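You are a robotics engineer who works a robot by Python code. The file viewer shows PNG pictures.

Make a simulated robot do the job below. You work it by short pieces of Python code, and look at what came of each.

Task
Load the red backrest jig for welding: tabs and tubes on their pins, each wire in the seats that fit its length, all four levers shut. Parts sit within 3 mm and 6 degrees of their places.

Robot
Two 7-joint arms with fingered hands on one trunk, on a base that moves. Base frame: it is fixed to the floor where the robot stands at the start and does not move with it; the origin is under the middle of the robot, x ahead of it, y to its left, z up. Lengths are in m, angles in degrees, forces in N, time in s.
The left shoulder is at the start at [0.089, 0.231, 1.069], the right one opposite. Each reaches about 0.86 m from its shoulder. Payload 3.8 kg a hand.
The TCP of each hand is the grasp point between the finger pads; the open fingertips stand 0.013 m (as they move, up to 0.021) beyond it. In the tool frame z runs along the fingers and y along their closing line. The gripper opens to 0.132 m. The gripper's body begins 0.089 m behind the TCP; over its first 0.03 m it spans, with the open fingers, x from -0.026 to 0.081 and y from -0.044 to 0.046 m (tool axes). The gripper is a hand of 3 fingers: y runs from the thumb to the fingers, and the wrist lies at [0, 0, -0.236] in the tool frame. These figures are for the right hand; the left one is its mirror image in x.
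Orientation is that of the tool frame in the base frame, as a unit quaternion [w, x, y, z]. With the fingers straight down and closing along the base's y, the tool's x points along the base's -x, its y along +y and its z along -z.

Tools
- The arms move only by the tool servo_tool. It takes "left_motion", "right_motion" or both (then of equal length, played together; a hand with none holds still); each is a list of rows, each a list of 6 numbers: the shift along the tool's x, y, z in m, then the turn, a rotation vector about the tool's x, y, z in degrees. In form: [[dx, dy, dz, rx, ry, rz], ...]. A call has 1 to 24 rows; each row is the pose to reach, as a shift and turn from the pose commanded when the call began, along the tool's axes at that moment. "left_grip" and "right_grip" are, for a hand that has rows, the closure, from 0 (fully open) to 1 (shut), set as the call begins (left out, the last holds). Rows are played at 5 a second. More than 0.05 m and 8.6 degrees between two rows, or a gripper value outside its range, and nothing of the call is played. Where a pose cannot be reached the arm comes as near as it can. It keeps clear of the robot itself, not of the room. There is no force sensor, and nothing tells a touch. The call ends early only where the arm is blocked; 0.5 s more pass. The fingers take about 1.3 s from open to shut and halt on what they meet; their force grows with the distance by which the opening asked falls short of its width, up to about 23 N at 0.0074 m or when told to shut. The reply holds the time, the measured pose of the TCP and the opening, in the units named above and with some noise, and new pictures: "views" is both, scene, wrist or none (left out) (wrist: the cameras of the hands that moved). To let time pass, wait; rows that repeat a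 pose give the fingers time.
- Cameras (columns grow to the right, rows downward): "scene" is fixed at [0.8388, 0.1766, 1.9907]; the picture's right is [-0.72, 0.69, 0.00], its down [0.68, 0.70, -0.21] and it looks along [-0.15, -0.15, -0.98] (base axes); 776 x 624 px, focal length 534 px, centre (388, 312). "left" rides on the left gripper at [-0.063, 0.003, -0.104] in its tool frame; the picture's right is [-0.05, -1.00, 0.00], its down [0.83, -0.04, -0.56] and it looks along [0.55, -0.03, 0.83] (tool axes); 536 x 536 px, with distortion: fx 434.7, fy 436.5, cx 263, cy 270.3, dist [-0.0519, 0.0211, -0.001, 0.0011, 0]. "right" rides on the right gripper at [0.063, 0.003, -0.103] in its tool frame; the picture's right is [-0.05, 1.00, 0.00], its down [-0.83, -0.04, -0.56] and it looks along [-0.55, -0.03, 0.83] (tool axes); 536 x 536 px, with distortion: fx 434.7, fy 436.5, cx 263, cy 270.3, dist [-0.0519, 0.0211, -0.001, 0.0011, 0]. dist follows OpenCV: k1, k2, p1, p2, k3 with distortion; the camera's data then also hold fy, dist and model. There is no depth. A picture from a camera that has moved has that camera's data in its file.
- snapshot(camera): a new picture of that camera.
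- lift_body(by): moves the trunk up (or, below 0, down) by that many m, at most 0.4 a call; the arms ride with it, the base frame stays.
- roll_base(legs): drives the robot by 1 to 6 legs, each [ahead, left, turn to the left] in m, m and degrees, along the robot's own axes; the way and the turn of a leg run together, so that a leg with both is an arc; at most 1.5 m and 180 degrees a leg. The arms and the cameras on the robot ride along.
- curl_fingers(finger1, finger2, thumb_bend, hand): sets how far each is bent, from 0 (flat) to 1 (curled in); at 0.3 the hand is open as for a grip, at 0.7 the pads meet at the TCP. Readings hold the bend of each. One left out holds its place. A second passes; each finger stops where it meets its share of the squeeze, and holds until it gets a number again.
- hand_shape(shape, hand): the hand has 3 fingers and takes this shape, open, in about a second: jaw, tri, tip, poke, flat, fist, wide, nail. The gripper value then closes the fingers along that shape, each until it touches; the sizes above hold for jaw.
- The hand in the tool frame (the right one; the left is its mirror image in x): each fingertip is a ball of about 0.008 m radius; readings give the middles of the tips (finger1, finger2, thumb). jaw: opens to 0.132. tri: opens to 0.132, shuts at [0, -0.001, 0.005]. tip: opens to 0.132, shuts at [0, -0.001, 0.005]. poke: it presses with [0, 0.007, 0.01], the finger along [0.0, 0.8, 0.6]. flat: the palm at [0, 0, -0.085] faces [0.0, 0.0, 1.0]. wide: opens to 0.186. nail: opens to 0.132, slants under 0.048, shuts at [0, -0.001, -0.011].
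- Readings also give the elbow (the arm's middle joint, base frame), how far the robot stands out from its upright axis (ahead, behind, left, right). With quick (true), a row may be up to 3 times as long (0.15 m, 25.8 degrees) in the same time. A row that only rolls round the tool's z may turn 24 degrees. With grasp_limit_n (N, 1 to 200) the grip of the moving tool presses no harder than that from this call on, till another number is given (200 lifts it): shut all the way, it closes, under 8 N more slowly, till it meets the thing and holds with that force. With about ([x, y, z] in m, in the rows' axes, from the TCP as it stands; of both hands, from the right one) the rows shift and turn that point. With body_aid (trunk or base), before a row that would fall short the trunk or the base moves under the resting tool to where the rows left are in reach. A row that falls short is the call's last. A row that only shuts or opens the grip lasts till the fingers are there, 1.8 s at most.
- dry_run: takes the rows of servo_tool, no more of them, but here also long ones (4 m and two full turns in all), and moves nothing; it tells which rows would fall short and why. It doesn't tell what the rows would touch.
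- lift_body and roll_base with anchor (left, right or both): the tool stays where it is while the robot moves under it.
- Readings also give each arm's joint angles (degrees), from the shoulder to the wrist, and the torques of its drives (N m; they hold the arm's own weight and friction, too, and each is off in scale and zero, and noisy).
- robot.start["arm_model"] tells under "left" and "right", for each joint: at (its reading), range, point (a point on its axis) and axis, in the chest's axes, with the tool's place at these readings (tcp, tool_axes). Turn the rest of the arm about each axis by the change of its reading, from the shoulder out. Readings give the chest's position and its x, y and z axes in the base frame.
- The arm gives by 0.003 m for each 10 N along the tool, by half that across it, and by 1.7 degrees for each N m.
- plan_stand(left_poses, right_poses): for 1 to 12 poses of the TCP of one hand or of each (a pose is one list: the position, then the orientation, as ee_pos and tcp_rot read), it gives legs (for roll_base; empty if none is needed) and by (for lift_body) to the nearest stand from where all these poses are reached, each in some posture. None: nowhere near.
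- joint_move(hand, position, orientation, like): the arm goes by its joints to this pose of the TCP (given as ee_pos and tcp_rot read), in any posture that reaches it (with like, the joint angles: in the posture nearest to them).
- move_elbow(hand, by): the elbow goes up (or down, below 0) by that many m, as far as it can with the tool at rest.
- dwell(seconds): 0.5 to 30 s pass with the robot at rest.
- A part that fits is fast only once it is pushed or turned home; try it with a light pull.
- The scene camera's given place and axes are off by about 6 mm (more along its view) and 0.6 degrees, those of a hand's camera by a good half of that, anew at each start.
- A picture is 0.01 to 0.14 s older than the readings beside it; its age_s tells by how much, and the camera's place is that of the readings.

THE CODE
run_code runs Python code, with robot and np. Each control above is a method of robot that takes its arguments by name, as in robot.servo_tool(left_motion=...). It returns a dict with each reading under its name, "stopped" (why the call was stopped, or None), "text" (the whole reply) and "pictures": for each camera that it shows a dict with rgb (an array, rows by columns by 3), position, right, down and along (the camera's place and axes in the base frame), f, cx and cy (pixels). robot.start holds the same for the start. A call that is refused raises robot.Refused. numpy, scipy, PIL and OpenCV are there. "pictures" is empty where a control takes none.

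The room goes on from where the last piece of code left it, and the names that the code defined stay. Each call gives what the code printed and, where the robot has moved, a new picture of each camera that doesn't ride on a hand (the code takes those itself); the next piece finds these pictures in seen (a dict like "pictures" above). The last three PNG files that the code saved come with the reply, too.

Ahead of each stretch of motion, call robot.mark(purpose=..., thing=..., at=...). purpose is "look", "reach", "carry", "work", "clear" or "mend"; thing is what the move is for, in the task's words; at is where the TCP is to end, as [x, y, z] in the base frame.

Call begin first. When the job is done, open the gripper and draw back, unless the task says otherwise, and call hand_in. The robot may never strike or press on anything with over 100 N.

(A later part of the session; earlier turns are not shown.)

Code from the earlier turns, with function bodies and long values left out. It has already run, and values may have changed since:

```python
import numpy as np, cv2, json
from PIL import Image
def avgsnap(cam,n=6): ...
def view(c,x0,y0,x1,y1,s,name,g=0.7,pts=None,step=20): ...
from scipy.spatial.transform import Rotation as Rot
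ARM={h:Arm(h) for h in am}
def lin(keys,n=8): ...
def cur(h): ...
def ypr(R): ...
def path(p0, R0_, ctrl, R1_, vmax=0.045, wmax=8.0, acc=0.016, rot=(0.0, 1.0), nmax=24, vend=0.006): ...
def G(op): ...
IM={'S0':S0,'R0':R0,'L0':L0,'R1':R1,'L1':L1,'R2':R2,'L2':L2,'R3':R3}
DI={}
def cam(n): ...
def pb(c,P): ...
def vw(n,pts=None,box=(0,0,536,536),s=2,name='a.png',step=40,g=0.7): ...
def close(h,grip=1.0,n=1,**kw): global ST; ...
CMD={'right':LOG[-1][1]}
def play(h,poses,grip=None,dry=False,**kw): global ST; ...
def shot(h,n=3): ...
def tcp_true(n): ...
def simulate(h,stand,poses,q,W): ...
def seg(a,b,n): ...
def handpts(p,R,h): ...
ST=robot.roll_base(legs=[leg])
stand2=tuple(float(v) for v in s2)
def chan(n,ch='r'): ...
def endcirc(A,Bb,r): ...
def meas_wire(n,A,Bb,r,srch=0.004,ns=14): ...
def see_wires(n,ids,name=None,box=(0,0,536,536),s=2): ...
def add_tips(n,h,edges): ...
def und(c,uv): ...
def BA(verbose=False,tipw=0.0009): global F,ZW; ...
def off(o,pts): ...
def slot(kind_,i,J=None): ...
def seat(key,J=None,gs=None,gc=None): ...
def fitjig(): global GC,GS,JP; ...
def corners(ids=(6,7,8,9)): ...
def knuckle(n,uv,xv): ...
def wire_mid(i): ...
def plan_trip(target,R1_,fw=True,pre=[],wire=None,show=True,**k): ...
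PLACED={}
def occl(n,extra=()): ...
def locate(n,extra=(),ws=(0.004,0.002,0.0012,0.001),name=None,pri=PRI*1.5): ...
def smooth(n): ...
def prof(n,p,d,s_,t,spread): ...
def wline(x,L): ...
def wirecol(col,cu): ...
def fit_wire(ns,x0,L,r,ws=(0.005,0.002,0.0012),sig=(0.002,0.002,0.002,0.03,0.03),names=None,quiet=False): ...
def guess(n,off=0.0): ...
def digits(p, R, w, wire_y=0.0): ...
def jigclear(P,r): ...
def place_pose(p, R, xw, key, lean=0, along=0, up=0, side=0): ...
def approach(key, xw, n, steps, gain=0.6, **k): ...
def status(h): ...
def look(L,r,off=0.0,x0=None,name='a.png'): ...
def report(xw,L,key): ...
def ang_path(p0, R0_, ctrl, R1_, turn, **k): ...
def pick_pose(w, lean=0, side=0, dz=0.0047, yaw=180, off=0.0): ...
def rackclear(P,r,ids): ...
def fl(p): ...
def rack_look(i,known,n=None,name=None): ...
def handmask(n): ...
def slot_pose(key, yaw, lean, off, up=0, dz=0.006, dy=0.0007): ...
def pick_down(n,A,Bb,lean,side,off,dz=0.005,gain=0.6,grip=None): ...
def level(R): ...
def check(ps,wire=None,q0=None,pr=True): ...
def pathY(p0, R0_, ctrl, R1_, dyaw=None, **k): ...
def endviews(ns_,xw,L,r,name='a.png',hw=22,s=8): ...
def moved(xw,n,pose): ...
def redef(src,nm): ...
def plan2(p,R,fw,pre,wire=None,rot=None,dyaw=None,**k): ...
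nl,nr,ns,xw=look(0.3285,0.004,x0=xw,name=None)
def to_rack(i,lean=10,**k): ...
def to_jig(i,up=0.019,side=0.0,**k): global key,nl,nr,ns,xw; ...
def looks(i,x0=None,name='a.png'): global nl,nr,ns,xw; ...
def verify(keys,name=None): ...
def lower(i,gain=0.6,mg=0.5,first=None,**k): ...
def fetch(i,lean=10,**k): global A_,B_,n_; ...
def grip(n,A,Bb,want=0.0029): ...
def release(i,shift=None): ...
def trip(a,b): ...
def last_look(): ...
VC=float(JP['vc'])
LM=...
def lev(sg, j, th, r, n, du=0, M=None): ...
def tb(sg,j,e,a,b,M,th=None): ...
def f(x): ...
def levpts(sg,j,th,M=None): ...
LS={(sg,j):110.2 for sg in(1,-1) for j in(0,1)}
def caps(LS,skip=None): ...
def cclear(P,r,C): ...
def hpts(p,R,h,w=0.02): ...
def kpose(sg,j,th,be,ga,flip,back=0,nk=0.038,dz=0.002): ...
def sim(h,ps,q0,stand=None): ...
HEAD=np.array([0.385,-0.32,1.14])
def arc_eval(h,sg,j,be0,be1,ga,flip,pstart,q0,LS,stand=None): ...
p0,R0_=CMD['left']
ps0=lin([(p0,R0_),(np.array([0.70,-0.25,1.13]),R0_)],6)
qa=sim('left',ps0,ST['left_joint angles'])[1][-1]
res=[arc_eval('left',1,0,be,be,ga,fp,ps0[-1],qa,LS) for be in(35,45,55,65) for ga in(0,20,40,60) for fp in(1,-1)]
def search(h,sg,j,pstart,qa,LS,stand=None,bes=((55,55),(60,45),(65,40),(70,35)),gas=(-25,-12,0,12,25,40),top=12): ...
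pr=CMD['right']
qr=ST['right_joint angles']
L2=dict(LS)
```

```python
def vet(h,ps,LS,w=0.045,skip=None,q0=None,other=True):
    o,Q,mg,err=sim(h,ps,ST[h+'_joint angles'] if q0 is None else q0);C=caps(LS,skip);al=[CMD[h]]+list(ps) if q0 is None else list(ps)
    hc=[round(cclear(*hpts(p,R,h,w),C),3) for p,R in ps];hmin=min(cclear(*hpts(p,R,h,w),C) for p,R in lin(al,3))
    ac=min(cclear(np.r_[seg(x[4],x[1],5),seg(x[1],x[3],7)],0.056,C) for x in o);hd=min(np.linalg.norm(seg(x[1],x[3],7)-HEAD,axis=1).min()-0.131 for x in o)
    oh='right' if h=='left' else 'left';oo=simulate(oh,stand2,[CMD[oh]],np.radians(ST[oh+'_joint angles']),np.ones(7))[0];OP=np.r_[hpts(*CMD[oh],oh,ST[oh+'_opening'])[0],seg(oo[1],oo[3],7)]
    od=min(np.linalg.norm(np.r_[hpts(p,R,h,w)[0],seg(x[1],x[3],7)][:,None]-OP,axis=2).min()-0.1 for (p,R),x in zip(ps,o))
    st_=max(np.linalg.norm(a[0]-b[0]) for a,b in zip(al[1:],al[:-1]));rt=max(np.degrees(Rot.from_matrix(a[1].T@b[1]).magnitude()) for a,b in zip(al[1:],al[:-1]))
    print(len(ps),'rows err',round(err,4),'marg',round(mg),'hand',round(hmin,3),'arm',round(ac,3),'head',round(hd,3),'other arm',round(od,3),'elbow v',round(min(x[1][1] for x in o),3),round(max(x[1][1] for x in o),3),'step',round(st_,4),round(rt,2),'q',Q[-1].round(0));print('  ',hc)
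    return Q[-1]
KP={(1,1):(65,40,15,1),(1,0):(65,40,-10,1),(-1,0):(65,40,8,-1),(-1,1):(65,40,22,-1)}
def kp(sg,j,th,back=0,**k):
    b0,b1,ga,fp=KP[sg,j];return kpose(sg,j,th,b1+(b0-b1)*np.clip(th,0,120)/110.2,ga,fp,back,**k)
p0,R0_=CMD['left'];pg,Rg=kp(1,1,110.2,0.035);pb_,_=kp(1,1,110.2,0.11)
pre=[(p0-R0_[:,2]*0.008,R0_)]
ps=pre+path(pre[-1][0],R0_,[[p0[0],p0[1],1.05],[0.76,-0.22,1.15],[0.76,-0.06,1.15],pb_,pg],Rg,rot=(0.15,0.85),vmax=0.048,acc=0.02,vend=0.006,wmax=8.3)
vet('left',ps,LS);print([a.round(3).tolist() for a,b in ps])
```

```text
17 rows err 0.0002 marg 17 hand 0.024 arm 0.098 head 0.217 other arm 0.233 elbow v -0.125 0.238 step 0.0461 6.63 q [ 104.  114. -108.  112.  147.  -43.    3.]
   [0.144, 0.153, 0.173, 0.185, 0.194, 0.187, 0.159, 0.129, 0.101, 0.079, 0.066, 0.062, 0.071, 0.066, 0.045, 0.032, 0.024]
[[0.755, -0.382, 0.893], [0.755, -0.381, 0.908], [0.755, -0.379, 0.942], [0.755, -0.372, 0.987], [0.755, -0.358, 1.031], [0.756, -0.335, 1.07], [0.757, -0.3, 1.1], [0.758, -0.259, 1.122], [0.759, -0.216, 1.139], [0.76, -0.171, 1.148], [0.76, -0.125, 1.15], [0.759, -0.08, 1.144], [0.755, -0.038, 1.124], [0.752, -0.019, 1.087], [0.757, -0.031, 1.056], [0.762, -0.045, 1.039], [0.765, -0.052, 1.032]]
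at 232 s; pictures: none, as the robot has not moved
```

```python
pg,Rg=kp(1,1,110.2,0.05);pb_,_=kp(1,1,110.2,0.115)
ps=pre+path(pre[-1][0],R0_,[[p0[0],p0[1],1.05],[0.76,-0.22,1.145],[0.76,-0.06,1.145],pb_,pg],Rg,rot=(0.15,0.85),vmax=0.048,acc=0.02,vend=0.006,wmax=8.3)
vet('left',ps,LS,w=0.013)
robot.mark(purpose='reach',thing='knob of the far left lever',at=fl(kp(1,1,110.2)[0]))
play('left',ps)
nl=shot('left');DI[nl]=np.array([0.001,0.0006,0.0005,0,0,0]);vw(nl,np.r_[levpts(1,1,110.2),levpts(1,0,110.2)],name='a.png')
verify([k for k in PLACED],'b.png')
```

```text
17 rows err 0.0002 marg 17 hand 0.028 arm 0.098 head 0.217 other arm 0.239 elbow v -0.125 0.238 step 0.0451 6.66 q [ 104.  116. -106.  111.  147.  -46.    3.]
   [0.144, 0.152, 0.172, 0.184, 0.194, 0.188, 0.161, 0.13, 0.101, 0.076, 0.061, 0.061, 0.069, 0.071, 0.053, 0.038, 0.028]
left t 235.7 tcp [ 0.762  -0.0422  1.0441] rpy [ 19.71 -44.25 -99.05] open 0.0133 elbow [0.438 0.233 1.276] q [104.9, 115.4, -106.2, 110.6, 146.8, -46.7, 3.4] stopped None
  miss mm [ 0.8 -0.5  2.5] 17 rows
L82 tcp by camera [ 0.7629 -0.0433  1.0445] [ 19.62 -44.24 -98.78] - cmd [ 1.6 -1.5  2.8]
locate R68 90 edges rms 0.29 d [-2.1 -0.2 -1.9  0.4  1.3  0.1] sd [0.6 0.6 0.5 1.3 1.2 1.1] bias 0.14
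('c', 0) along -0.3 side [-0.8, -0.0] up [0.2, 0.1] mm; end gap 1.8
('c', 2) along -0.9 side [0.5, 0.4] up [1.0, 1.0] mm; end gap 1.8
('c', 1) along -0.1 side [0.2, 0.1] up [1.0, 0.4] mm; end gap 2.0
('s', 4) along 0.6 side [0.6, 0.6] up [2.0, 1.2] mm; end gap 2.5
('s', 1) along 0.0 side [1.2, 1.1] up [2.0, 1.2] mm; end gap 3.0
('s', 6) along -0.1 side [0.2, 0.1] up [1.9, 1.5] mm; end gap 2.1
('s', 3) along -0.8 side [0.9, 0.9] up [2.1, 1.2] mm; end gap 2.6
('s', 0) along -0.9 side [0.8, 0.8] up [2.5, 0.6] mm; end gap 2.7
('s', 7) along 0.9 side [0.1, 0.1] up [1.9, 1.2] mm; end gap 2.1
('s', 2) along -0.1 side [0.9, 0.9] up [1.9, 0.8] mm; end gap 2.8
('s', 5) along 0.1 side [0.3, 0.2] up [1.7, 1.6] mm; end gap 3.1
at 236 s; pictures: scene, a.png, b.png
```

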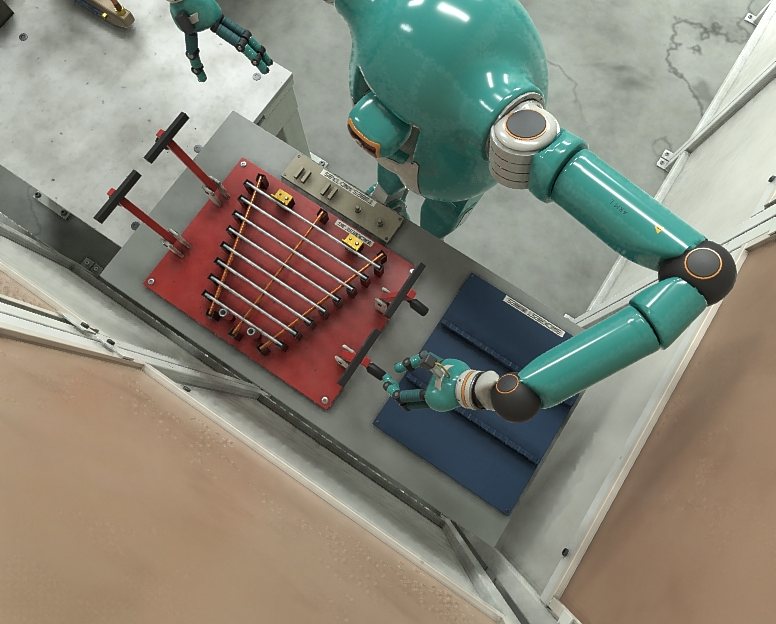

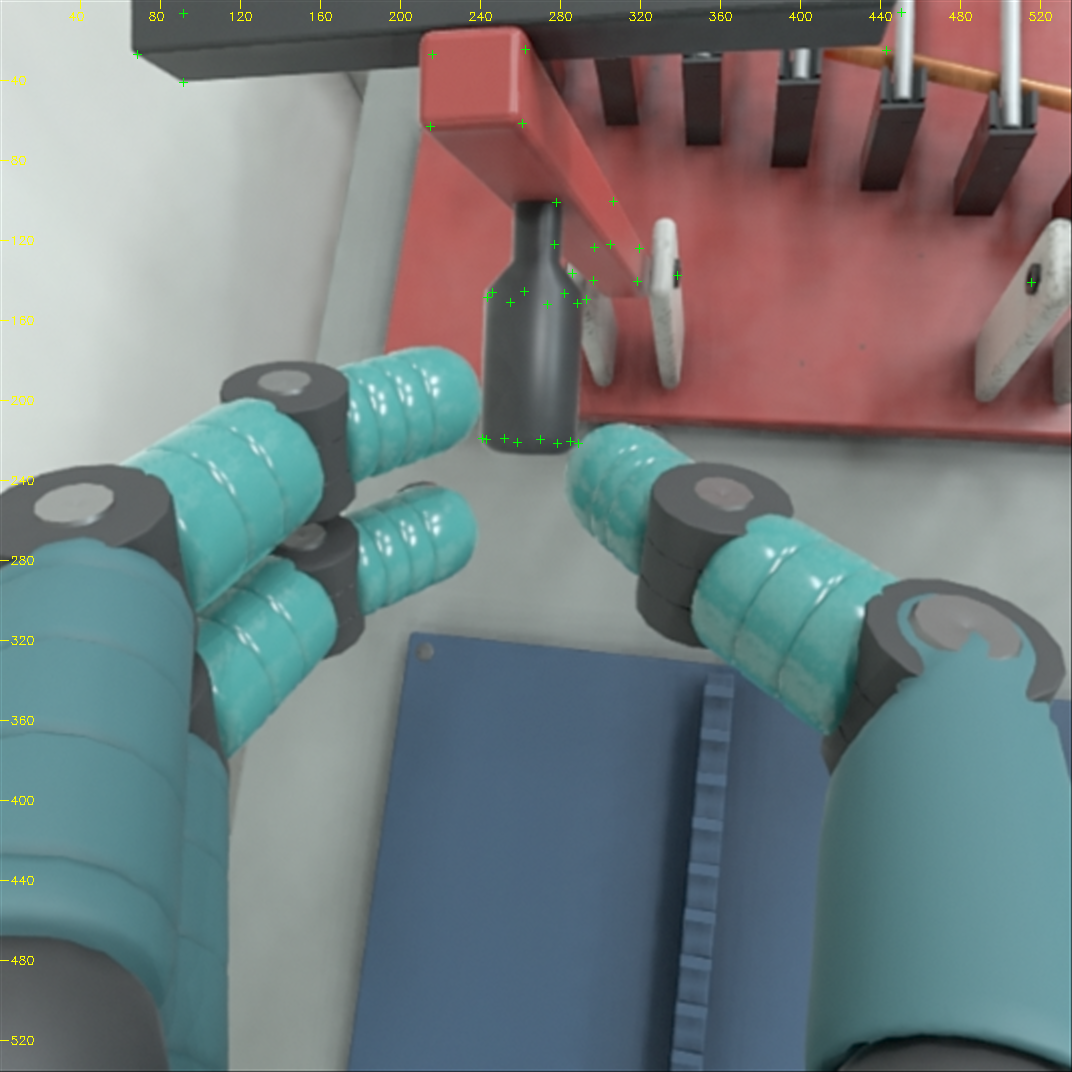

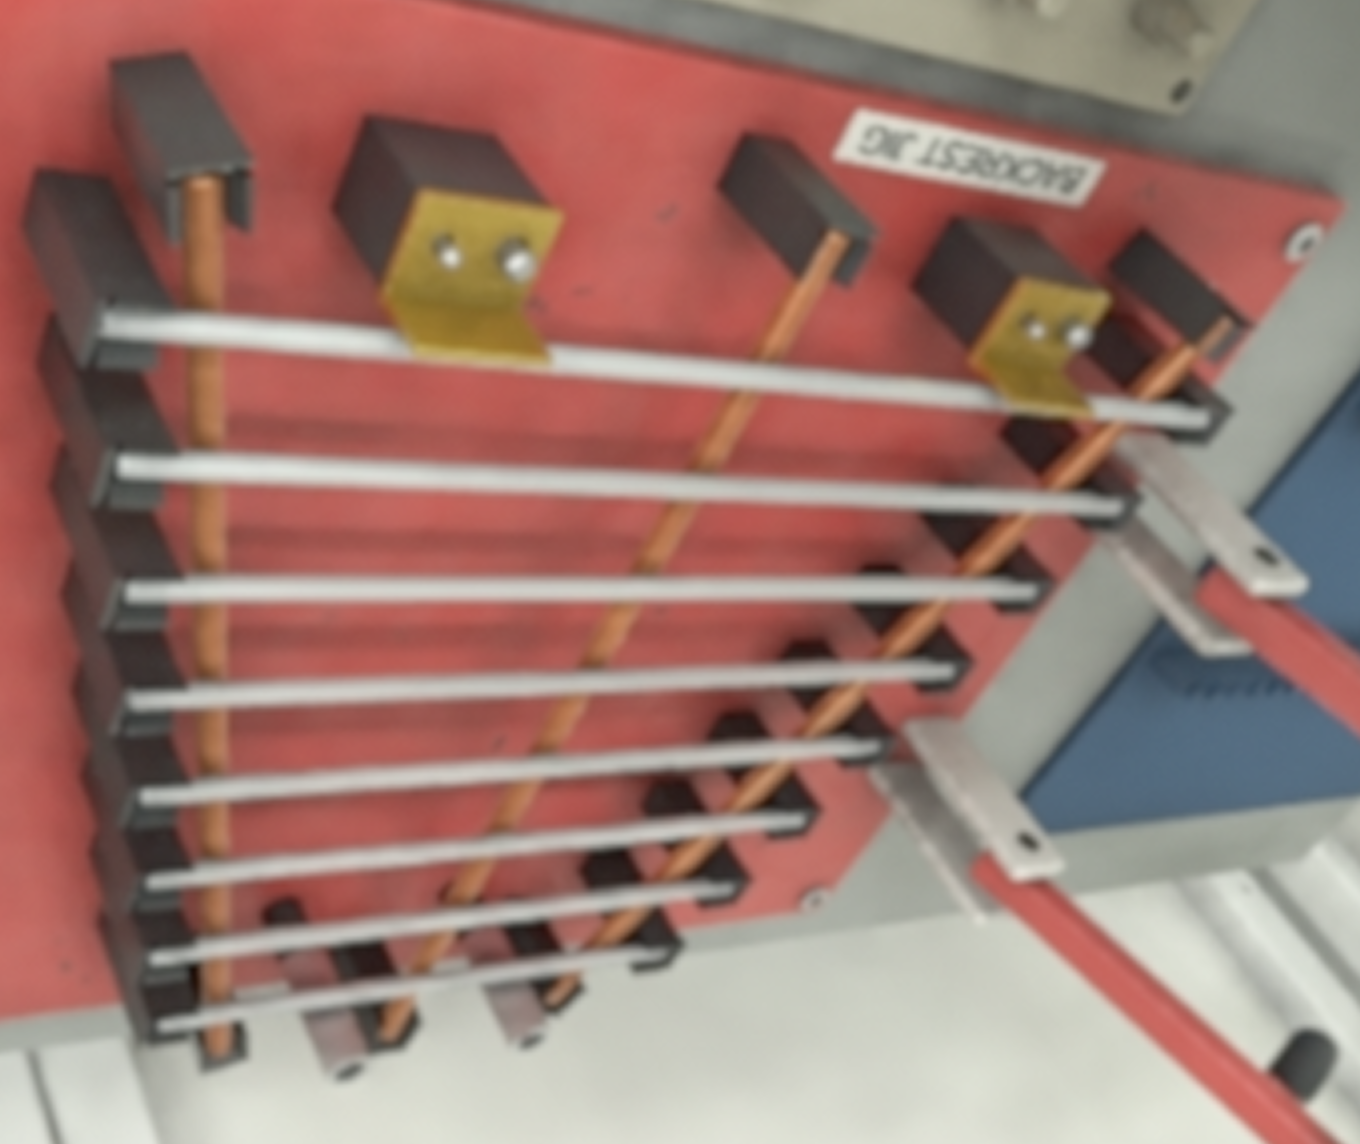

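```python
ps=[kp(1,1,110.2,b) for b in(0.046,0.036,0.019,0.005,0.0)]
play('left',ps,G(0.042))
nl=shot('left');DI[nl]=np.array([0.001,0.0006,0.0005,0,0,0]);vw(nl,levpts(1,1,110.2),name='a.png',s=1.5)
p,R=tcp_true(nl);print('knob in tool',(R.T@(lev(1,1,110.2,LM['rk'],0.038)-p)*1000).round(1),ST['left_fingertips'])
```

```text
left t 237.2 tcp [ 0.7765 -0.0785  1.0081] rpy [ 19.71 -44.25 -99.05] open 0.0421 elbow [0.474 0.219 1.27 ] q [101.7, 108.6, -108.2, 111.5, 148.0, -37.6, 2.3] stopped None
  miss mm [ 3.5 -1.8  0.2] 5 rows
L83 tcp by camera [ 0.7759 -0.0778  1.0082] [ 19.73 -44.13 -99.05] - cmd [ 2.9 -1.1  0.3]
knob in tool [-0.1 -1.8  0.7] [[-0.0123, 0.0284, 0.0054], [0.0127, 0.0288, 0.0055], [0.0, -0.0302, 0.004]]
at 237 s; pictures: scene, a.png
```

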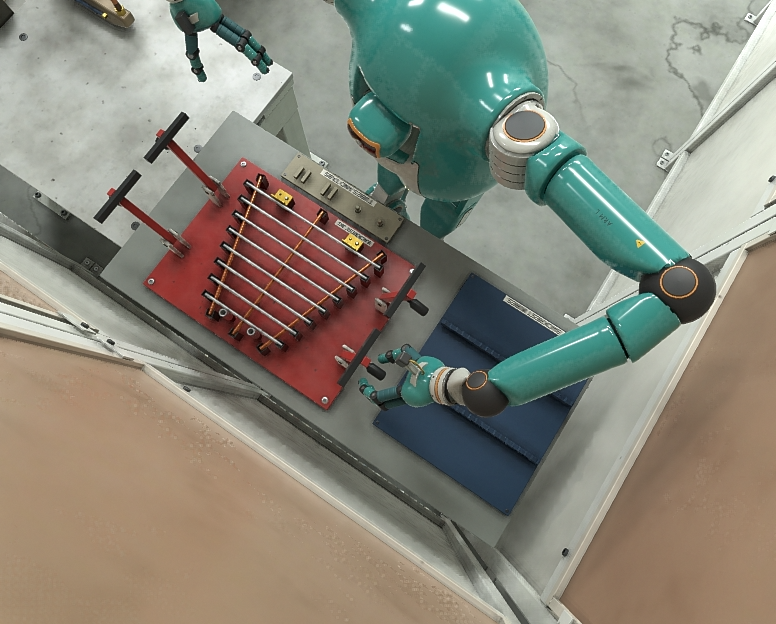

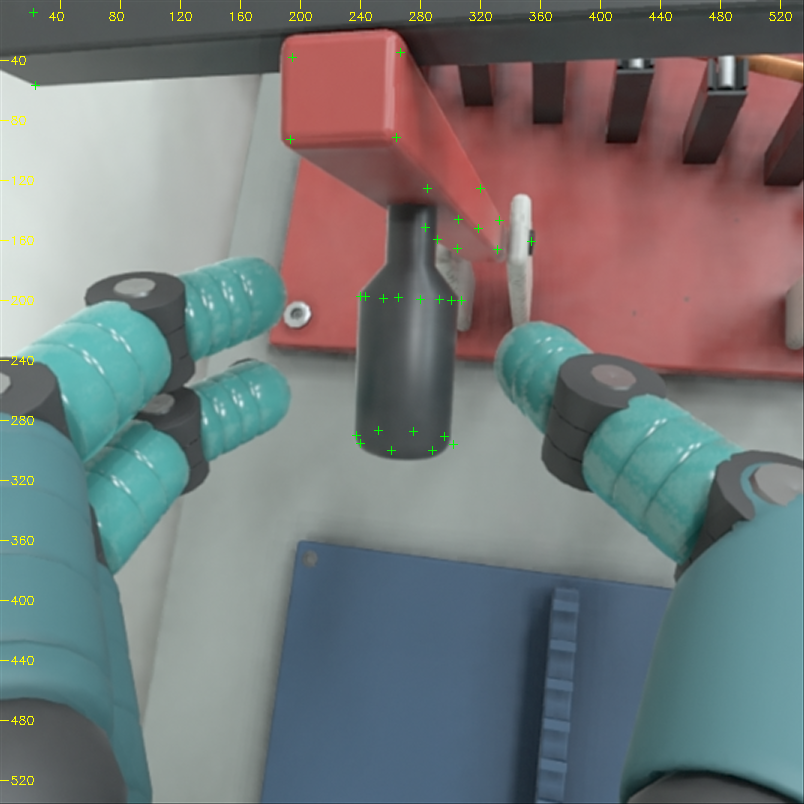

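```python
def arc(h,sg,j,t0,t1,wm=9.0,**k):
    L=t0-t1;s_=np.linspace(0,L,400);v=np.minimum(wm,np.minimum(np.sqrt(4+2*3.0*s_),np.sqrt(2+2*1.6*(L-s_))));t=np.r_[0,np.cumsum(np.diff(s_)/((v[1:]+v[:-1])/2))];n=int(np.ceil(t[-1]))
    return [kp(sg,j,t0-np.interp(x,t,s_),**k) for x in np.linspace(0,t[-1],n+1)[1:]]
close('left',1.0,2,grasp_limit_n=15)
assert 0.013<ST['left_opening']<0.023
ps=arc('left',1,1,110.2,4)
L2=dict(LS);L2[1,1]=0;vet('left',ps,L2,w=0.02,skip=(1,1))
robot.mark(purpose='work',thing='far left lever, swung shut',at=fl(kp(1,1,0)[0]))
play('left',ps);print(ST['left_fingertips'],ST['left_joint torques'])
def levlook(sg,j,th,h='left',obs='right'):
    global nh,no,ns
    nh=shot(h);DI[nh]=np.array([0.001,0.0006,0.0005,0,0,0]) if h=='left' else np.zeros(6)
    no=obs[0].upper()+str(1+max(int(x[1:]) for x in IM if x[0]==obs[0].upper()));IM[no]=avgsnap(obs,4);DI[no]=OBD.copy();ns=shot('scene')
    P=levpts(sg,j,th);vw(nh,P,name='a.png',s=1.5);u=pb(cam(no),P);lo=np.clip(u.min(0)-25,0,536);hi=np.clip(u.max(0)+25,0,536);vw(no,P,(*lo,*hi),min(6,1100/max(hi-lo)),'b.png',20)
OBD=DI['R68'].copy()
levlook(1,1,4)
```

```text
left t 239.2 tcp [ 0.7766 -0.079   1.0082] rpy [ 19.68 -44.29 -98.95] open 0.0149 elbow [0.474 0.219 1.27 ] q [101.7, 108.6, -108.2, 111.5, 148.0, -37.5, 2.4] stopped None
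 tips [[-0.012, 0.0119, 0.0057], [0.0125, 0.0108, 0.0057], [0.0004, -0.0194, 0.004]]
15 rows err 0.0002 marg 21 hand 0.006 arm 0.122 head 0.186 other arm 0.227 elbow v -0.165 0.219 step 0.0206 6.91 q [ 116.   27. -112.   79.  101.  -94.   68.]
   [0.045, 0.031, 0.013, 0.006, 0.015, 0.034, 0.055, 0.076, 0.089, 0.077, 0.062, 0.048, 0.037, 0.029, 0.024]
left t 242.7 tcp [ 0.7763 -0.2831  0.9484] rpy [   1.06   37.06 -104.2 ] open 0.014 elbow [ 0.652 -0.172  1.276] q [117.8, 26.4, -113.8, 77.5, 103.2, -92.6, 66.6] stopped None
  miss mm [ 3.2 -0.1 -0.2] 15 rows
[[-0.0119, 0.0103, 0.0034], [0.0118, 0.0091, 0.0045], [0.0004, -0.0194, 0.004]] [12.54, 7.76, 6.32, -3.24, -0.75, -0.82, -0.03]
L84 tcp by camera [ 0.7763 -0.2834  0.948 ] [   1.21   37.07 -104.15] - cmd [ 3.2 -0.3 -0.7]
at 243 s; pictures: scene, a.png, b.png
```

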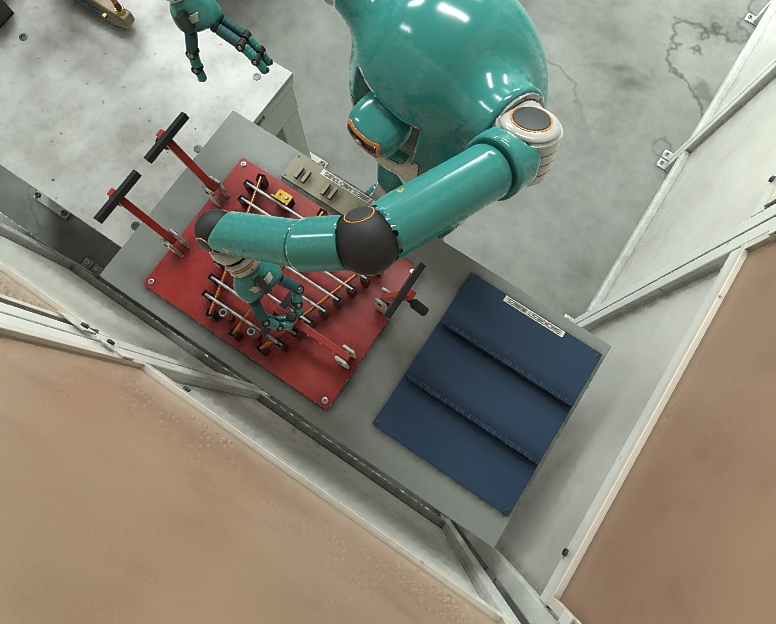

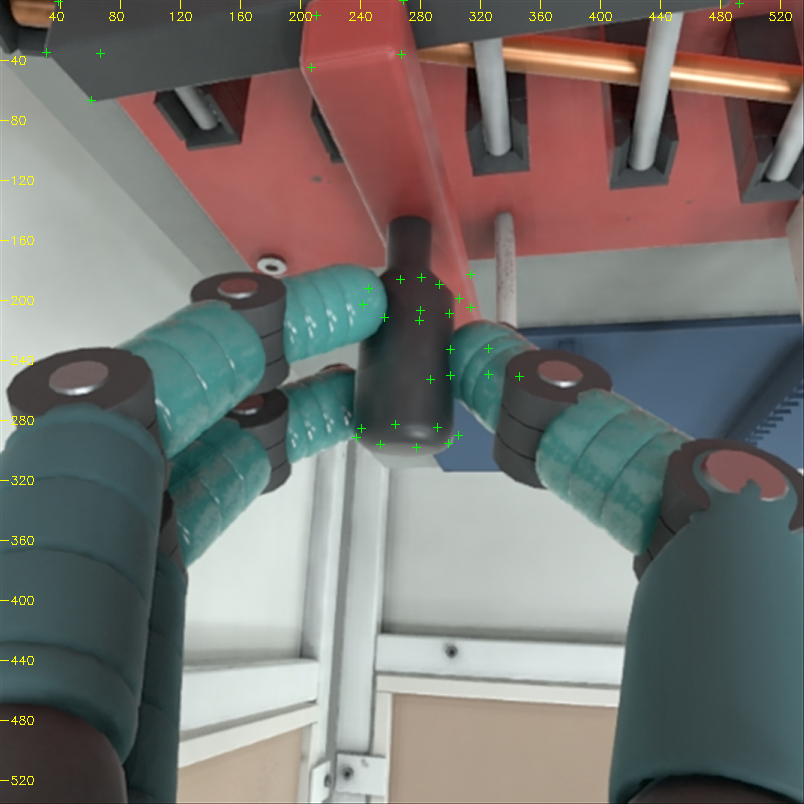

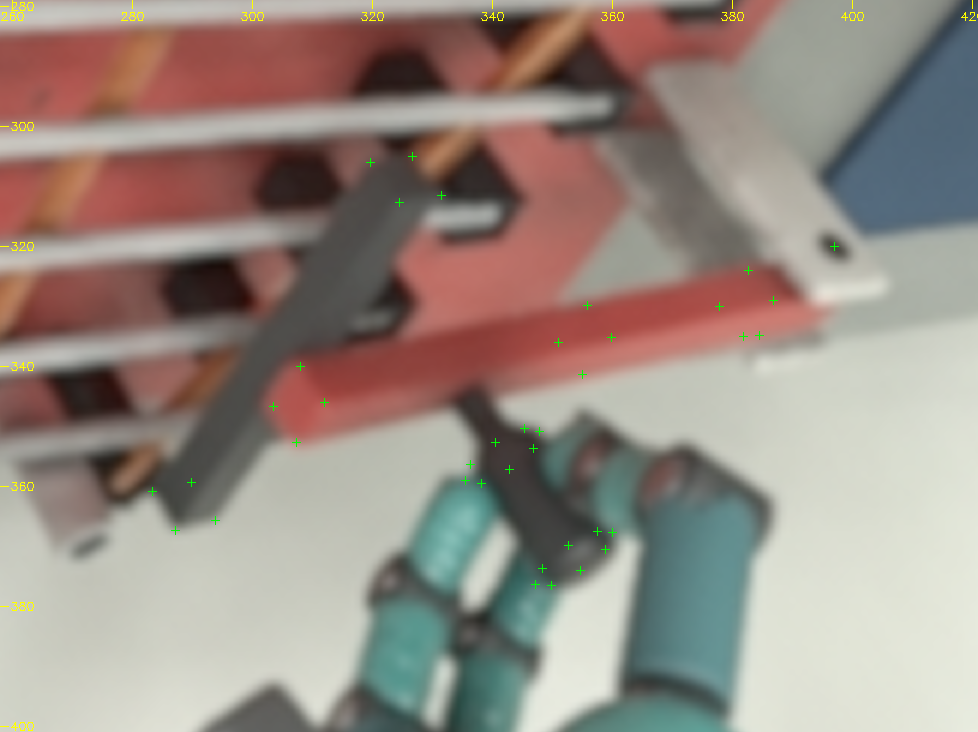

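```python
ps=[kp(1,1,t) for t in(2,0,-1.5,-1.5)]
play('left',ps);print(ST['left_fingertips'],ST['left_joint torques'])
levlook(1,1,0)
```

```text
left t 243.5 tcp [ 0.7766 -0.2871  0.9393] rpy [  -0.22   41.58 -105.36] open 0.0145 elbow [ 0.647 -0.193  1.26 ] q [116.1, 21.8, -115.0, 72.4, 102.7, -95.7, 65.1] stopped None
  miss mm [3.4 0.  2.9] 4 rows
[[-0.0122, 0.0087, 0.0042], [0.0118, 0.0091, 0.0045], [0.0004, -0.0194, 0.004]] [10.22, 5.44, 5.91, -3.09, -0.25, 0.28, -0.05]
L85 tcp by camera [ 0.7768 -0.2865  0.9396] [  -0.31   41.57 -105.44] - cmd [3.7 0.7 3.1]
at 244 s; pictures: scene, a.png, b.png
```

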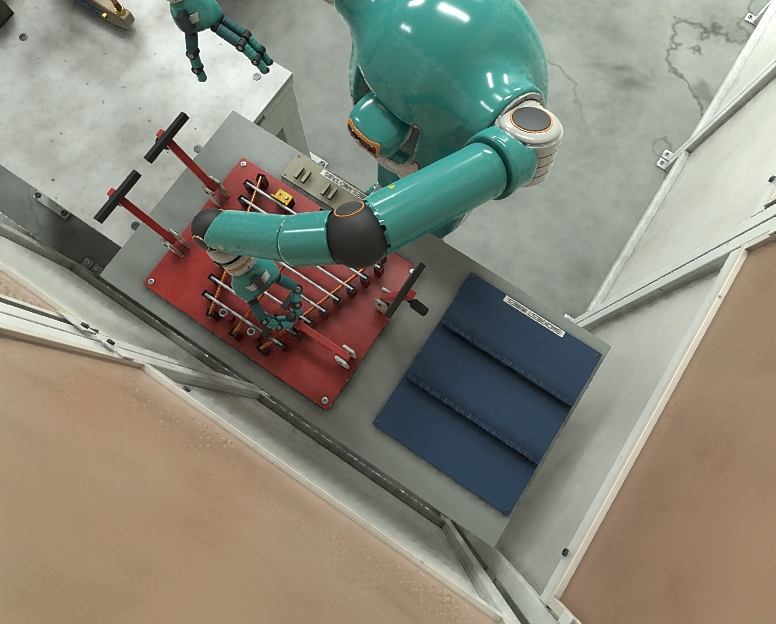

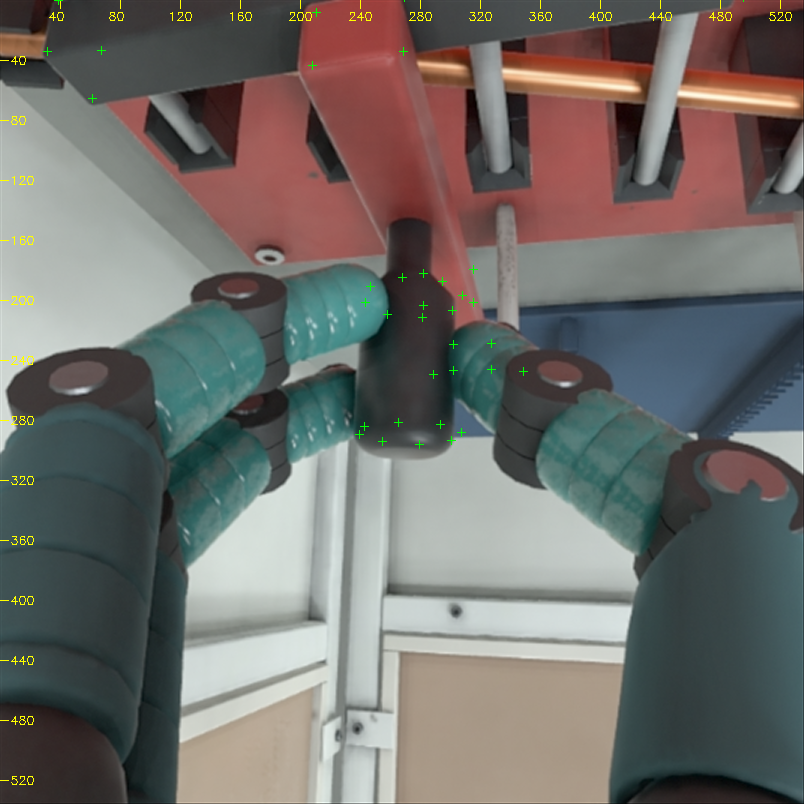

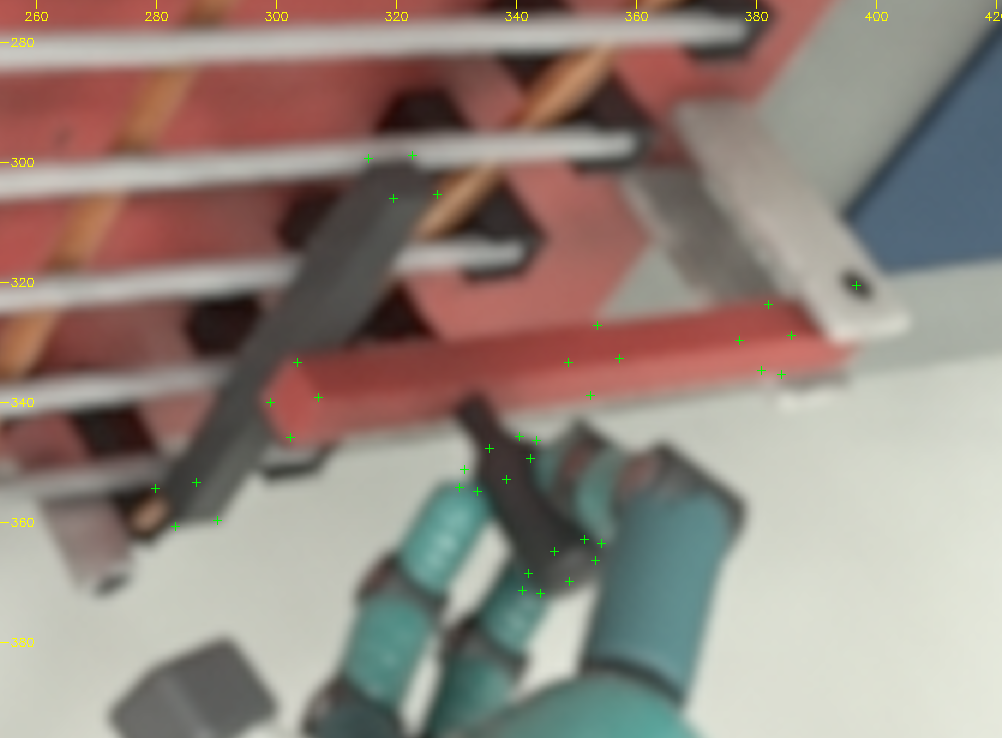

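```python
nA=no
p0,R0_=CMD['left']
play('left',[(p0-[0,0,0.002],R0_),(p0-[0,0,0.0035],R0_),(p0-[0,0,0.0035],R0_)]);print(ST['left_fingertips'],ST['left_joint torques'])
levlook(1,1,0)
def diffview(n1,n2,box,s=6,name='c.png'):
    a=view(cam(n1),*box,s,None,step=0).astype(int);b=view(cam(n2),*box,s,None,step=0).astype(int)
    Image.fromarray(np.hstack([b,np.clip(128+3*(b-a),0,255)]).astype(np.uint8)).save(name)
diffview(nA,no,(265,280,410,385))
```

```text
left t 244.4 tcp [ 0.7765 -0.2879  0.9386] rpy [  -0.11   41.76 -105.06] open 0.0153 elbow [ 0.649 -0.191  1.257] q [115.9, 21.5, -115.0, 72.0, 102.6, -96.0, 65.2] stopped None
  miss mm [ 3.4 -0.8  5.7] 3 rows
[[-0.0122, 0.0087, 0.0042], [0.0118, 0.0091, 0.0045], [0.0001, -0.019, 0.0029]] [8.33, 3.39, 6.94, -2.17, 0.57, 1.16, -0.03]
L86 tcp by camera [ 0.7738 -0.2877  0.9381] [  -0.23   41.84 -105.26] - cmd [ 0.6 -0.6  5.2]
at 244 s; pictures: scene, a.png, b.png, c.png
```

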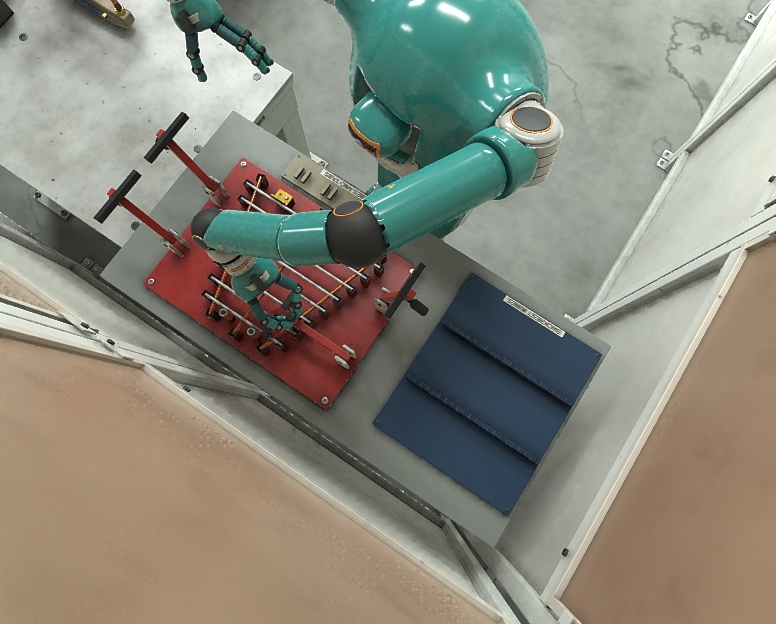

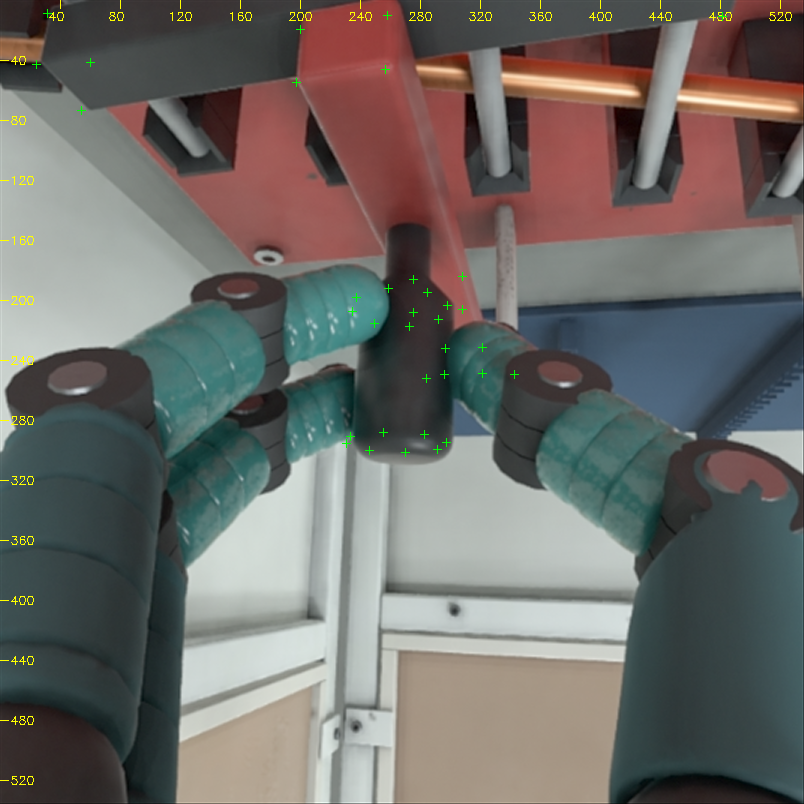

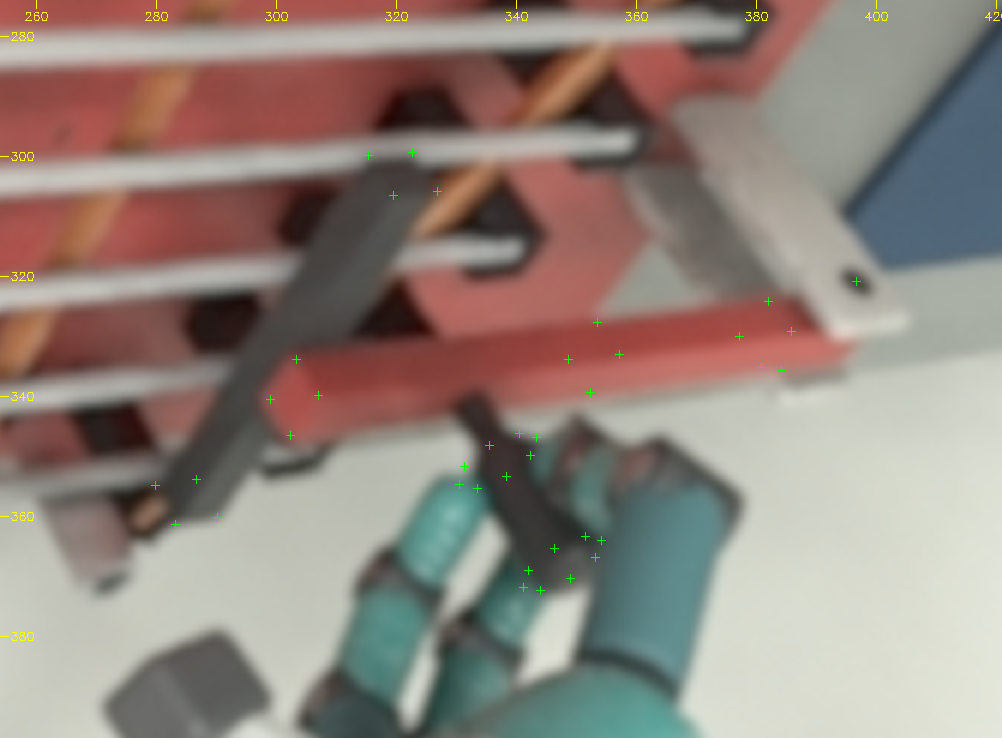

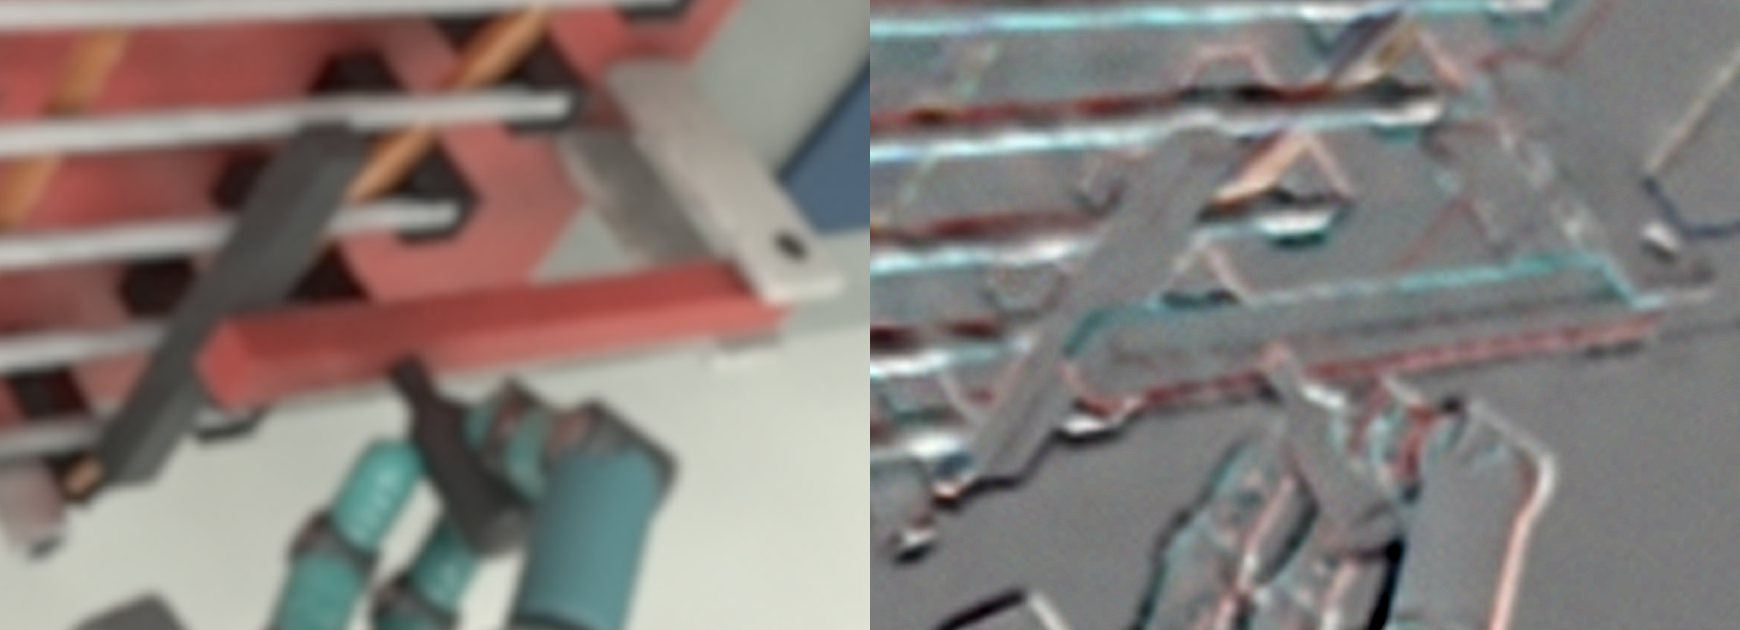

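```python
import inspect
h='left'
LS[1,1]=0
print(cur(h),ST['left_opening'])
for t in [(1,1,0,0),(1,1,0,0.05),(1,1,0,0.1),(1,0,110.2,0.115),(1,0,110.2,0.05),(1,0,110.2,0),(1,0,0,0)]:
    p,R=kp(*t);print(t,p,R[:,2].round(2),R[:,1].round(2))
pa,Ra=kp(1,1,0,0.0);pb_,Rb=kp(1,0,110.2,0.05)
print(np.degrees(Rot.from_matrix(Ra.T@Rb).magnitude()))
for th in (110.2,90,60,30,0):
    print(th,lev(1,0,th,0.127,0.038),lev(1,0,th,0.165,-0.0134))
```

```text
(array([ 0.7765, -0.2879,  0.9386]), array([[ 0.1938,  0.966 ,  0.1712],
       [ 0.7203, -0.2586,  0.6437],
       [ 0.6661, -0.0014, -0.7459]])) 0.0153
(1, 1, 0, 0) [ 0.7731 -0.2861  0.9398] [ 0.17  0.62 -0.77] [ 0.97 -0.26  0.  ]
(1, 1, 0, 0.05) [ 0.7648 -0.3172  0.9781] [ 0.17  0.62 -0.77] [ 0.97 -0.26  0.  ]
(1, 1, 0, 0.1) [ 0.7565 -0.3482  1.0164] [ 0.17  0.62 -0.77] [ 0.97 -0.26  0.  ]
(1, 0, 110.2, 0.115) [0.6487 0.0043 1.0874] [-0.16 -0.7  -0.69] [ 0.98 -0.06 -0.16]
(1, 0, 110.2, 0.05) [ 0.6384 -0.0415  1.0425] [-0.16 -0.7  -0.69] [ 0.98 -0.06 -0.16]
(1, 0, 110.2, 0) [ 0.6306 -0.0767  1.0079] [-0.16 -0.7  -0.69] [ 0.98 -0.06 -0.16]
(1, 0, 0, 0) [ 0.6305 -0.2862  0.9398] [-0.11  0.63 -0.77] [ 0.98  0.17 -0.  ]
87.44637813211763
110.2 [ 0.6303 -0.0782  1.0063] [ 0.6303 -0.1133  1.0597]
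90 [ 0.6303 -0.1197  1.0273] [ 0.6303 -0.1711  1.0653]
60 [ 0.6303 -0.1883  1.0293] [ 0.6303 -0.2518  1.0365]
30 [ 0.6303 -0.2487  0.9967] [ 0.6303 -0.3073  0.9712]
0 [ 0.6303 -0.2847  0.9383] [ 0.6303 -0.3227  0.8869]
at 244 s; pictures: none, as the robot has not moved
```

```python
h='left'
rel=[kp(1,1,-0.6),kp(1,1,0),kp(1,1,0,0.008)]
p0,R0=rel[-1];p1,R1=kp(1,0,110.2,0.05)
c1=kp(1,1,0,0.075)[0]
for name,ctrl,rot in [('A',[c1,(0.76,-0.25,1.13),(0.70,-0.04,1.15),kp(1,0,110.2,0.115)[0],p1],(0.12,0.8)),
                      ('B',[c1,(0.77,-0.2,1.08),(0.76,-0.02,1.09),kp(1,0,110.2,0.10)[0],p1],(0.12,0.8)),
                      ('C',[c1,(0.75,-0.22,1.11),(0.71,-0.04,1.12),kp(1,0,110.2,0.10)[0],p1],(0.12,0.75))]:
    ps=path(p0,R0,ctrl,R1,rot=rot,vmax=0.048,acc=0.02,vend=0.008,wmax=8.3)
    print(name);q=vet(h,rel+ps,LS,0.042,skip=None)
```

```text
A
20 rows err 0.0002 marg 14 hand 0.01 arm 0.119 head 0.174 other arm 0.211 elbow v -0.197 0.241 step 0.0462 8.09 q [ 108.  122. -108.  117.  148.  -69.   15.]
   [0.01, 0.01, 0.01, 0.015, 0.038, 0.071, 0.1, 0.124, 0.119, 0.102, 0.087, 0.074, 0.066, 0.065, 0.074, 0.086, 0.082, 0.065, 0.046, 0.034]
B
20 rows err 0.0002 marg 13 hand 0.01 arm 0.119 head 0.174 other arm 0.214 elbow v -0.193 0.239 step 0.0437 7.89 q [ 104.  121. -105.  117.  149.  -69.   14.]
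   [0.01, 0.01, 0.01, 0.015, 0.034, 0.055, 0.075, 0.095, 0.077, 0.059, 0.045, 0.037, 0.039, 0.047, 0.061, 0.079, 0.076, 0.063, 0.045, 0.034]
C
20 rows err 0.0002 marg 12 hand 0.01 arm 0.119 head 0.174 other arm 0.211 elbow v -0.194 0.239 step 0.0448 8.1 q [ 104.  121. -105.  117.  149.  -69.   14.]
   [0.01, 0.01, 0.01, 0.015, 0.036, 0.062, 0.082, 0.101, 0.104, 0.089, 0.073, 0.059, 0.047, 0.04, 0.044, 0.063, 0.071, 0.063, 0.046, 0.034]
at 244 s; pictures: none, as the robot has not moved
```

```python
h='left'
rel=[kp(1,1,-1.2),kp(1,1,-0.7),kp(1,1,-0.5,0.007)]
robot.mark(purpose='clear',thing='far left lever',at=fl(rel[-1][0]))
p0,R0=rel[-1];p1,R1=kp(1,0,110.2,0.05)
ps=path(p0,R0,[kp(1,1,0,0.075)[0],(0.76,-0.25,1.13),(0.70,-0.04,1.15),kp(1,0,110.2,0.115)[0],p1],R1,rot=(0.12,0.8),vmax=0.048,acc=0.02,vend=0.008,wmax=8.3)
vet(h,rel+ps,LS,0.042)
play(h,rel,G(0.042))
robot.mark(purpose='reach',thing='near left lever',at=fl(p1))
play(h,ps)
levlook(1,0,110.2)
P=levpts(1,1,0);u=pb(cam(no),P);lo=np.clip(u.min(0)-25,0,536);hi=np.clip(u.max(0)+25,0,536);vw(no,P,(*lo,*hi),min(6,1100/max(hi-lo)),'c.png',20)
```

```text
20 rows err 0.0001 marg 14 hand 0.01 arm 0.118 head 0.173 other arm 0.211 elbow v -0.199 0.241 step 0.0464 8.12 q [ 108.  122. -108.  117.  148.  -69.   15.]
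   [0.01, 0.01, 0.01, 0.014, 0.037, 0.07, 0.099, 0.123, 0.119, 0.103, 0.088, 0.075, 0.066, 0.065, 0.074, 0.085, 0.082, 0.066, 0.046, 0.034]
left t 245.5 tcp [ 0.7752 -0.2927  0.9437] rpy [  -0.11   40.56 -105.13] open 0.0416 elbow [ 0.646 -0.191  1.26 ] q [116.6, 22.1, -114.1, 72.4, 103.1, -95.9, 65.0] stopped None
  miss mm [ 3.3 -1.9 -0.3] 3 rows
left t 249.4 tcp [ 0.6429 -0.0414  1.0444] rpy [-13.4  -44.62 -84.01] open 0.0422 elbow [0.41  0.24  1.267] q [108.0, 120.9, -107.5, 116.3, 148.1, -69.7, 15.1] stopped None
  miss mm [4.4 0.  1.9] 17 rows
L87 tcp by camera [ 0.6413 -0.0425  1.045 ] [-13.4  -44.62 -83.96] - cmd [ 2.9 -1.   2.5]
at 249 s; pictures: scene, a.png, b.png, c.png
```

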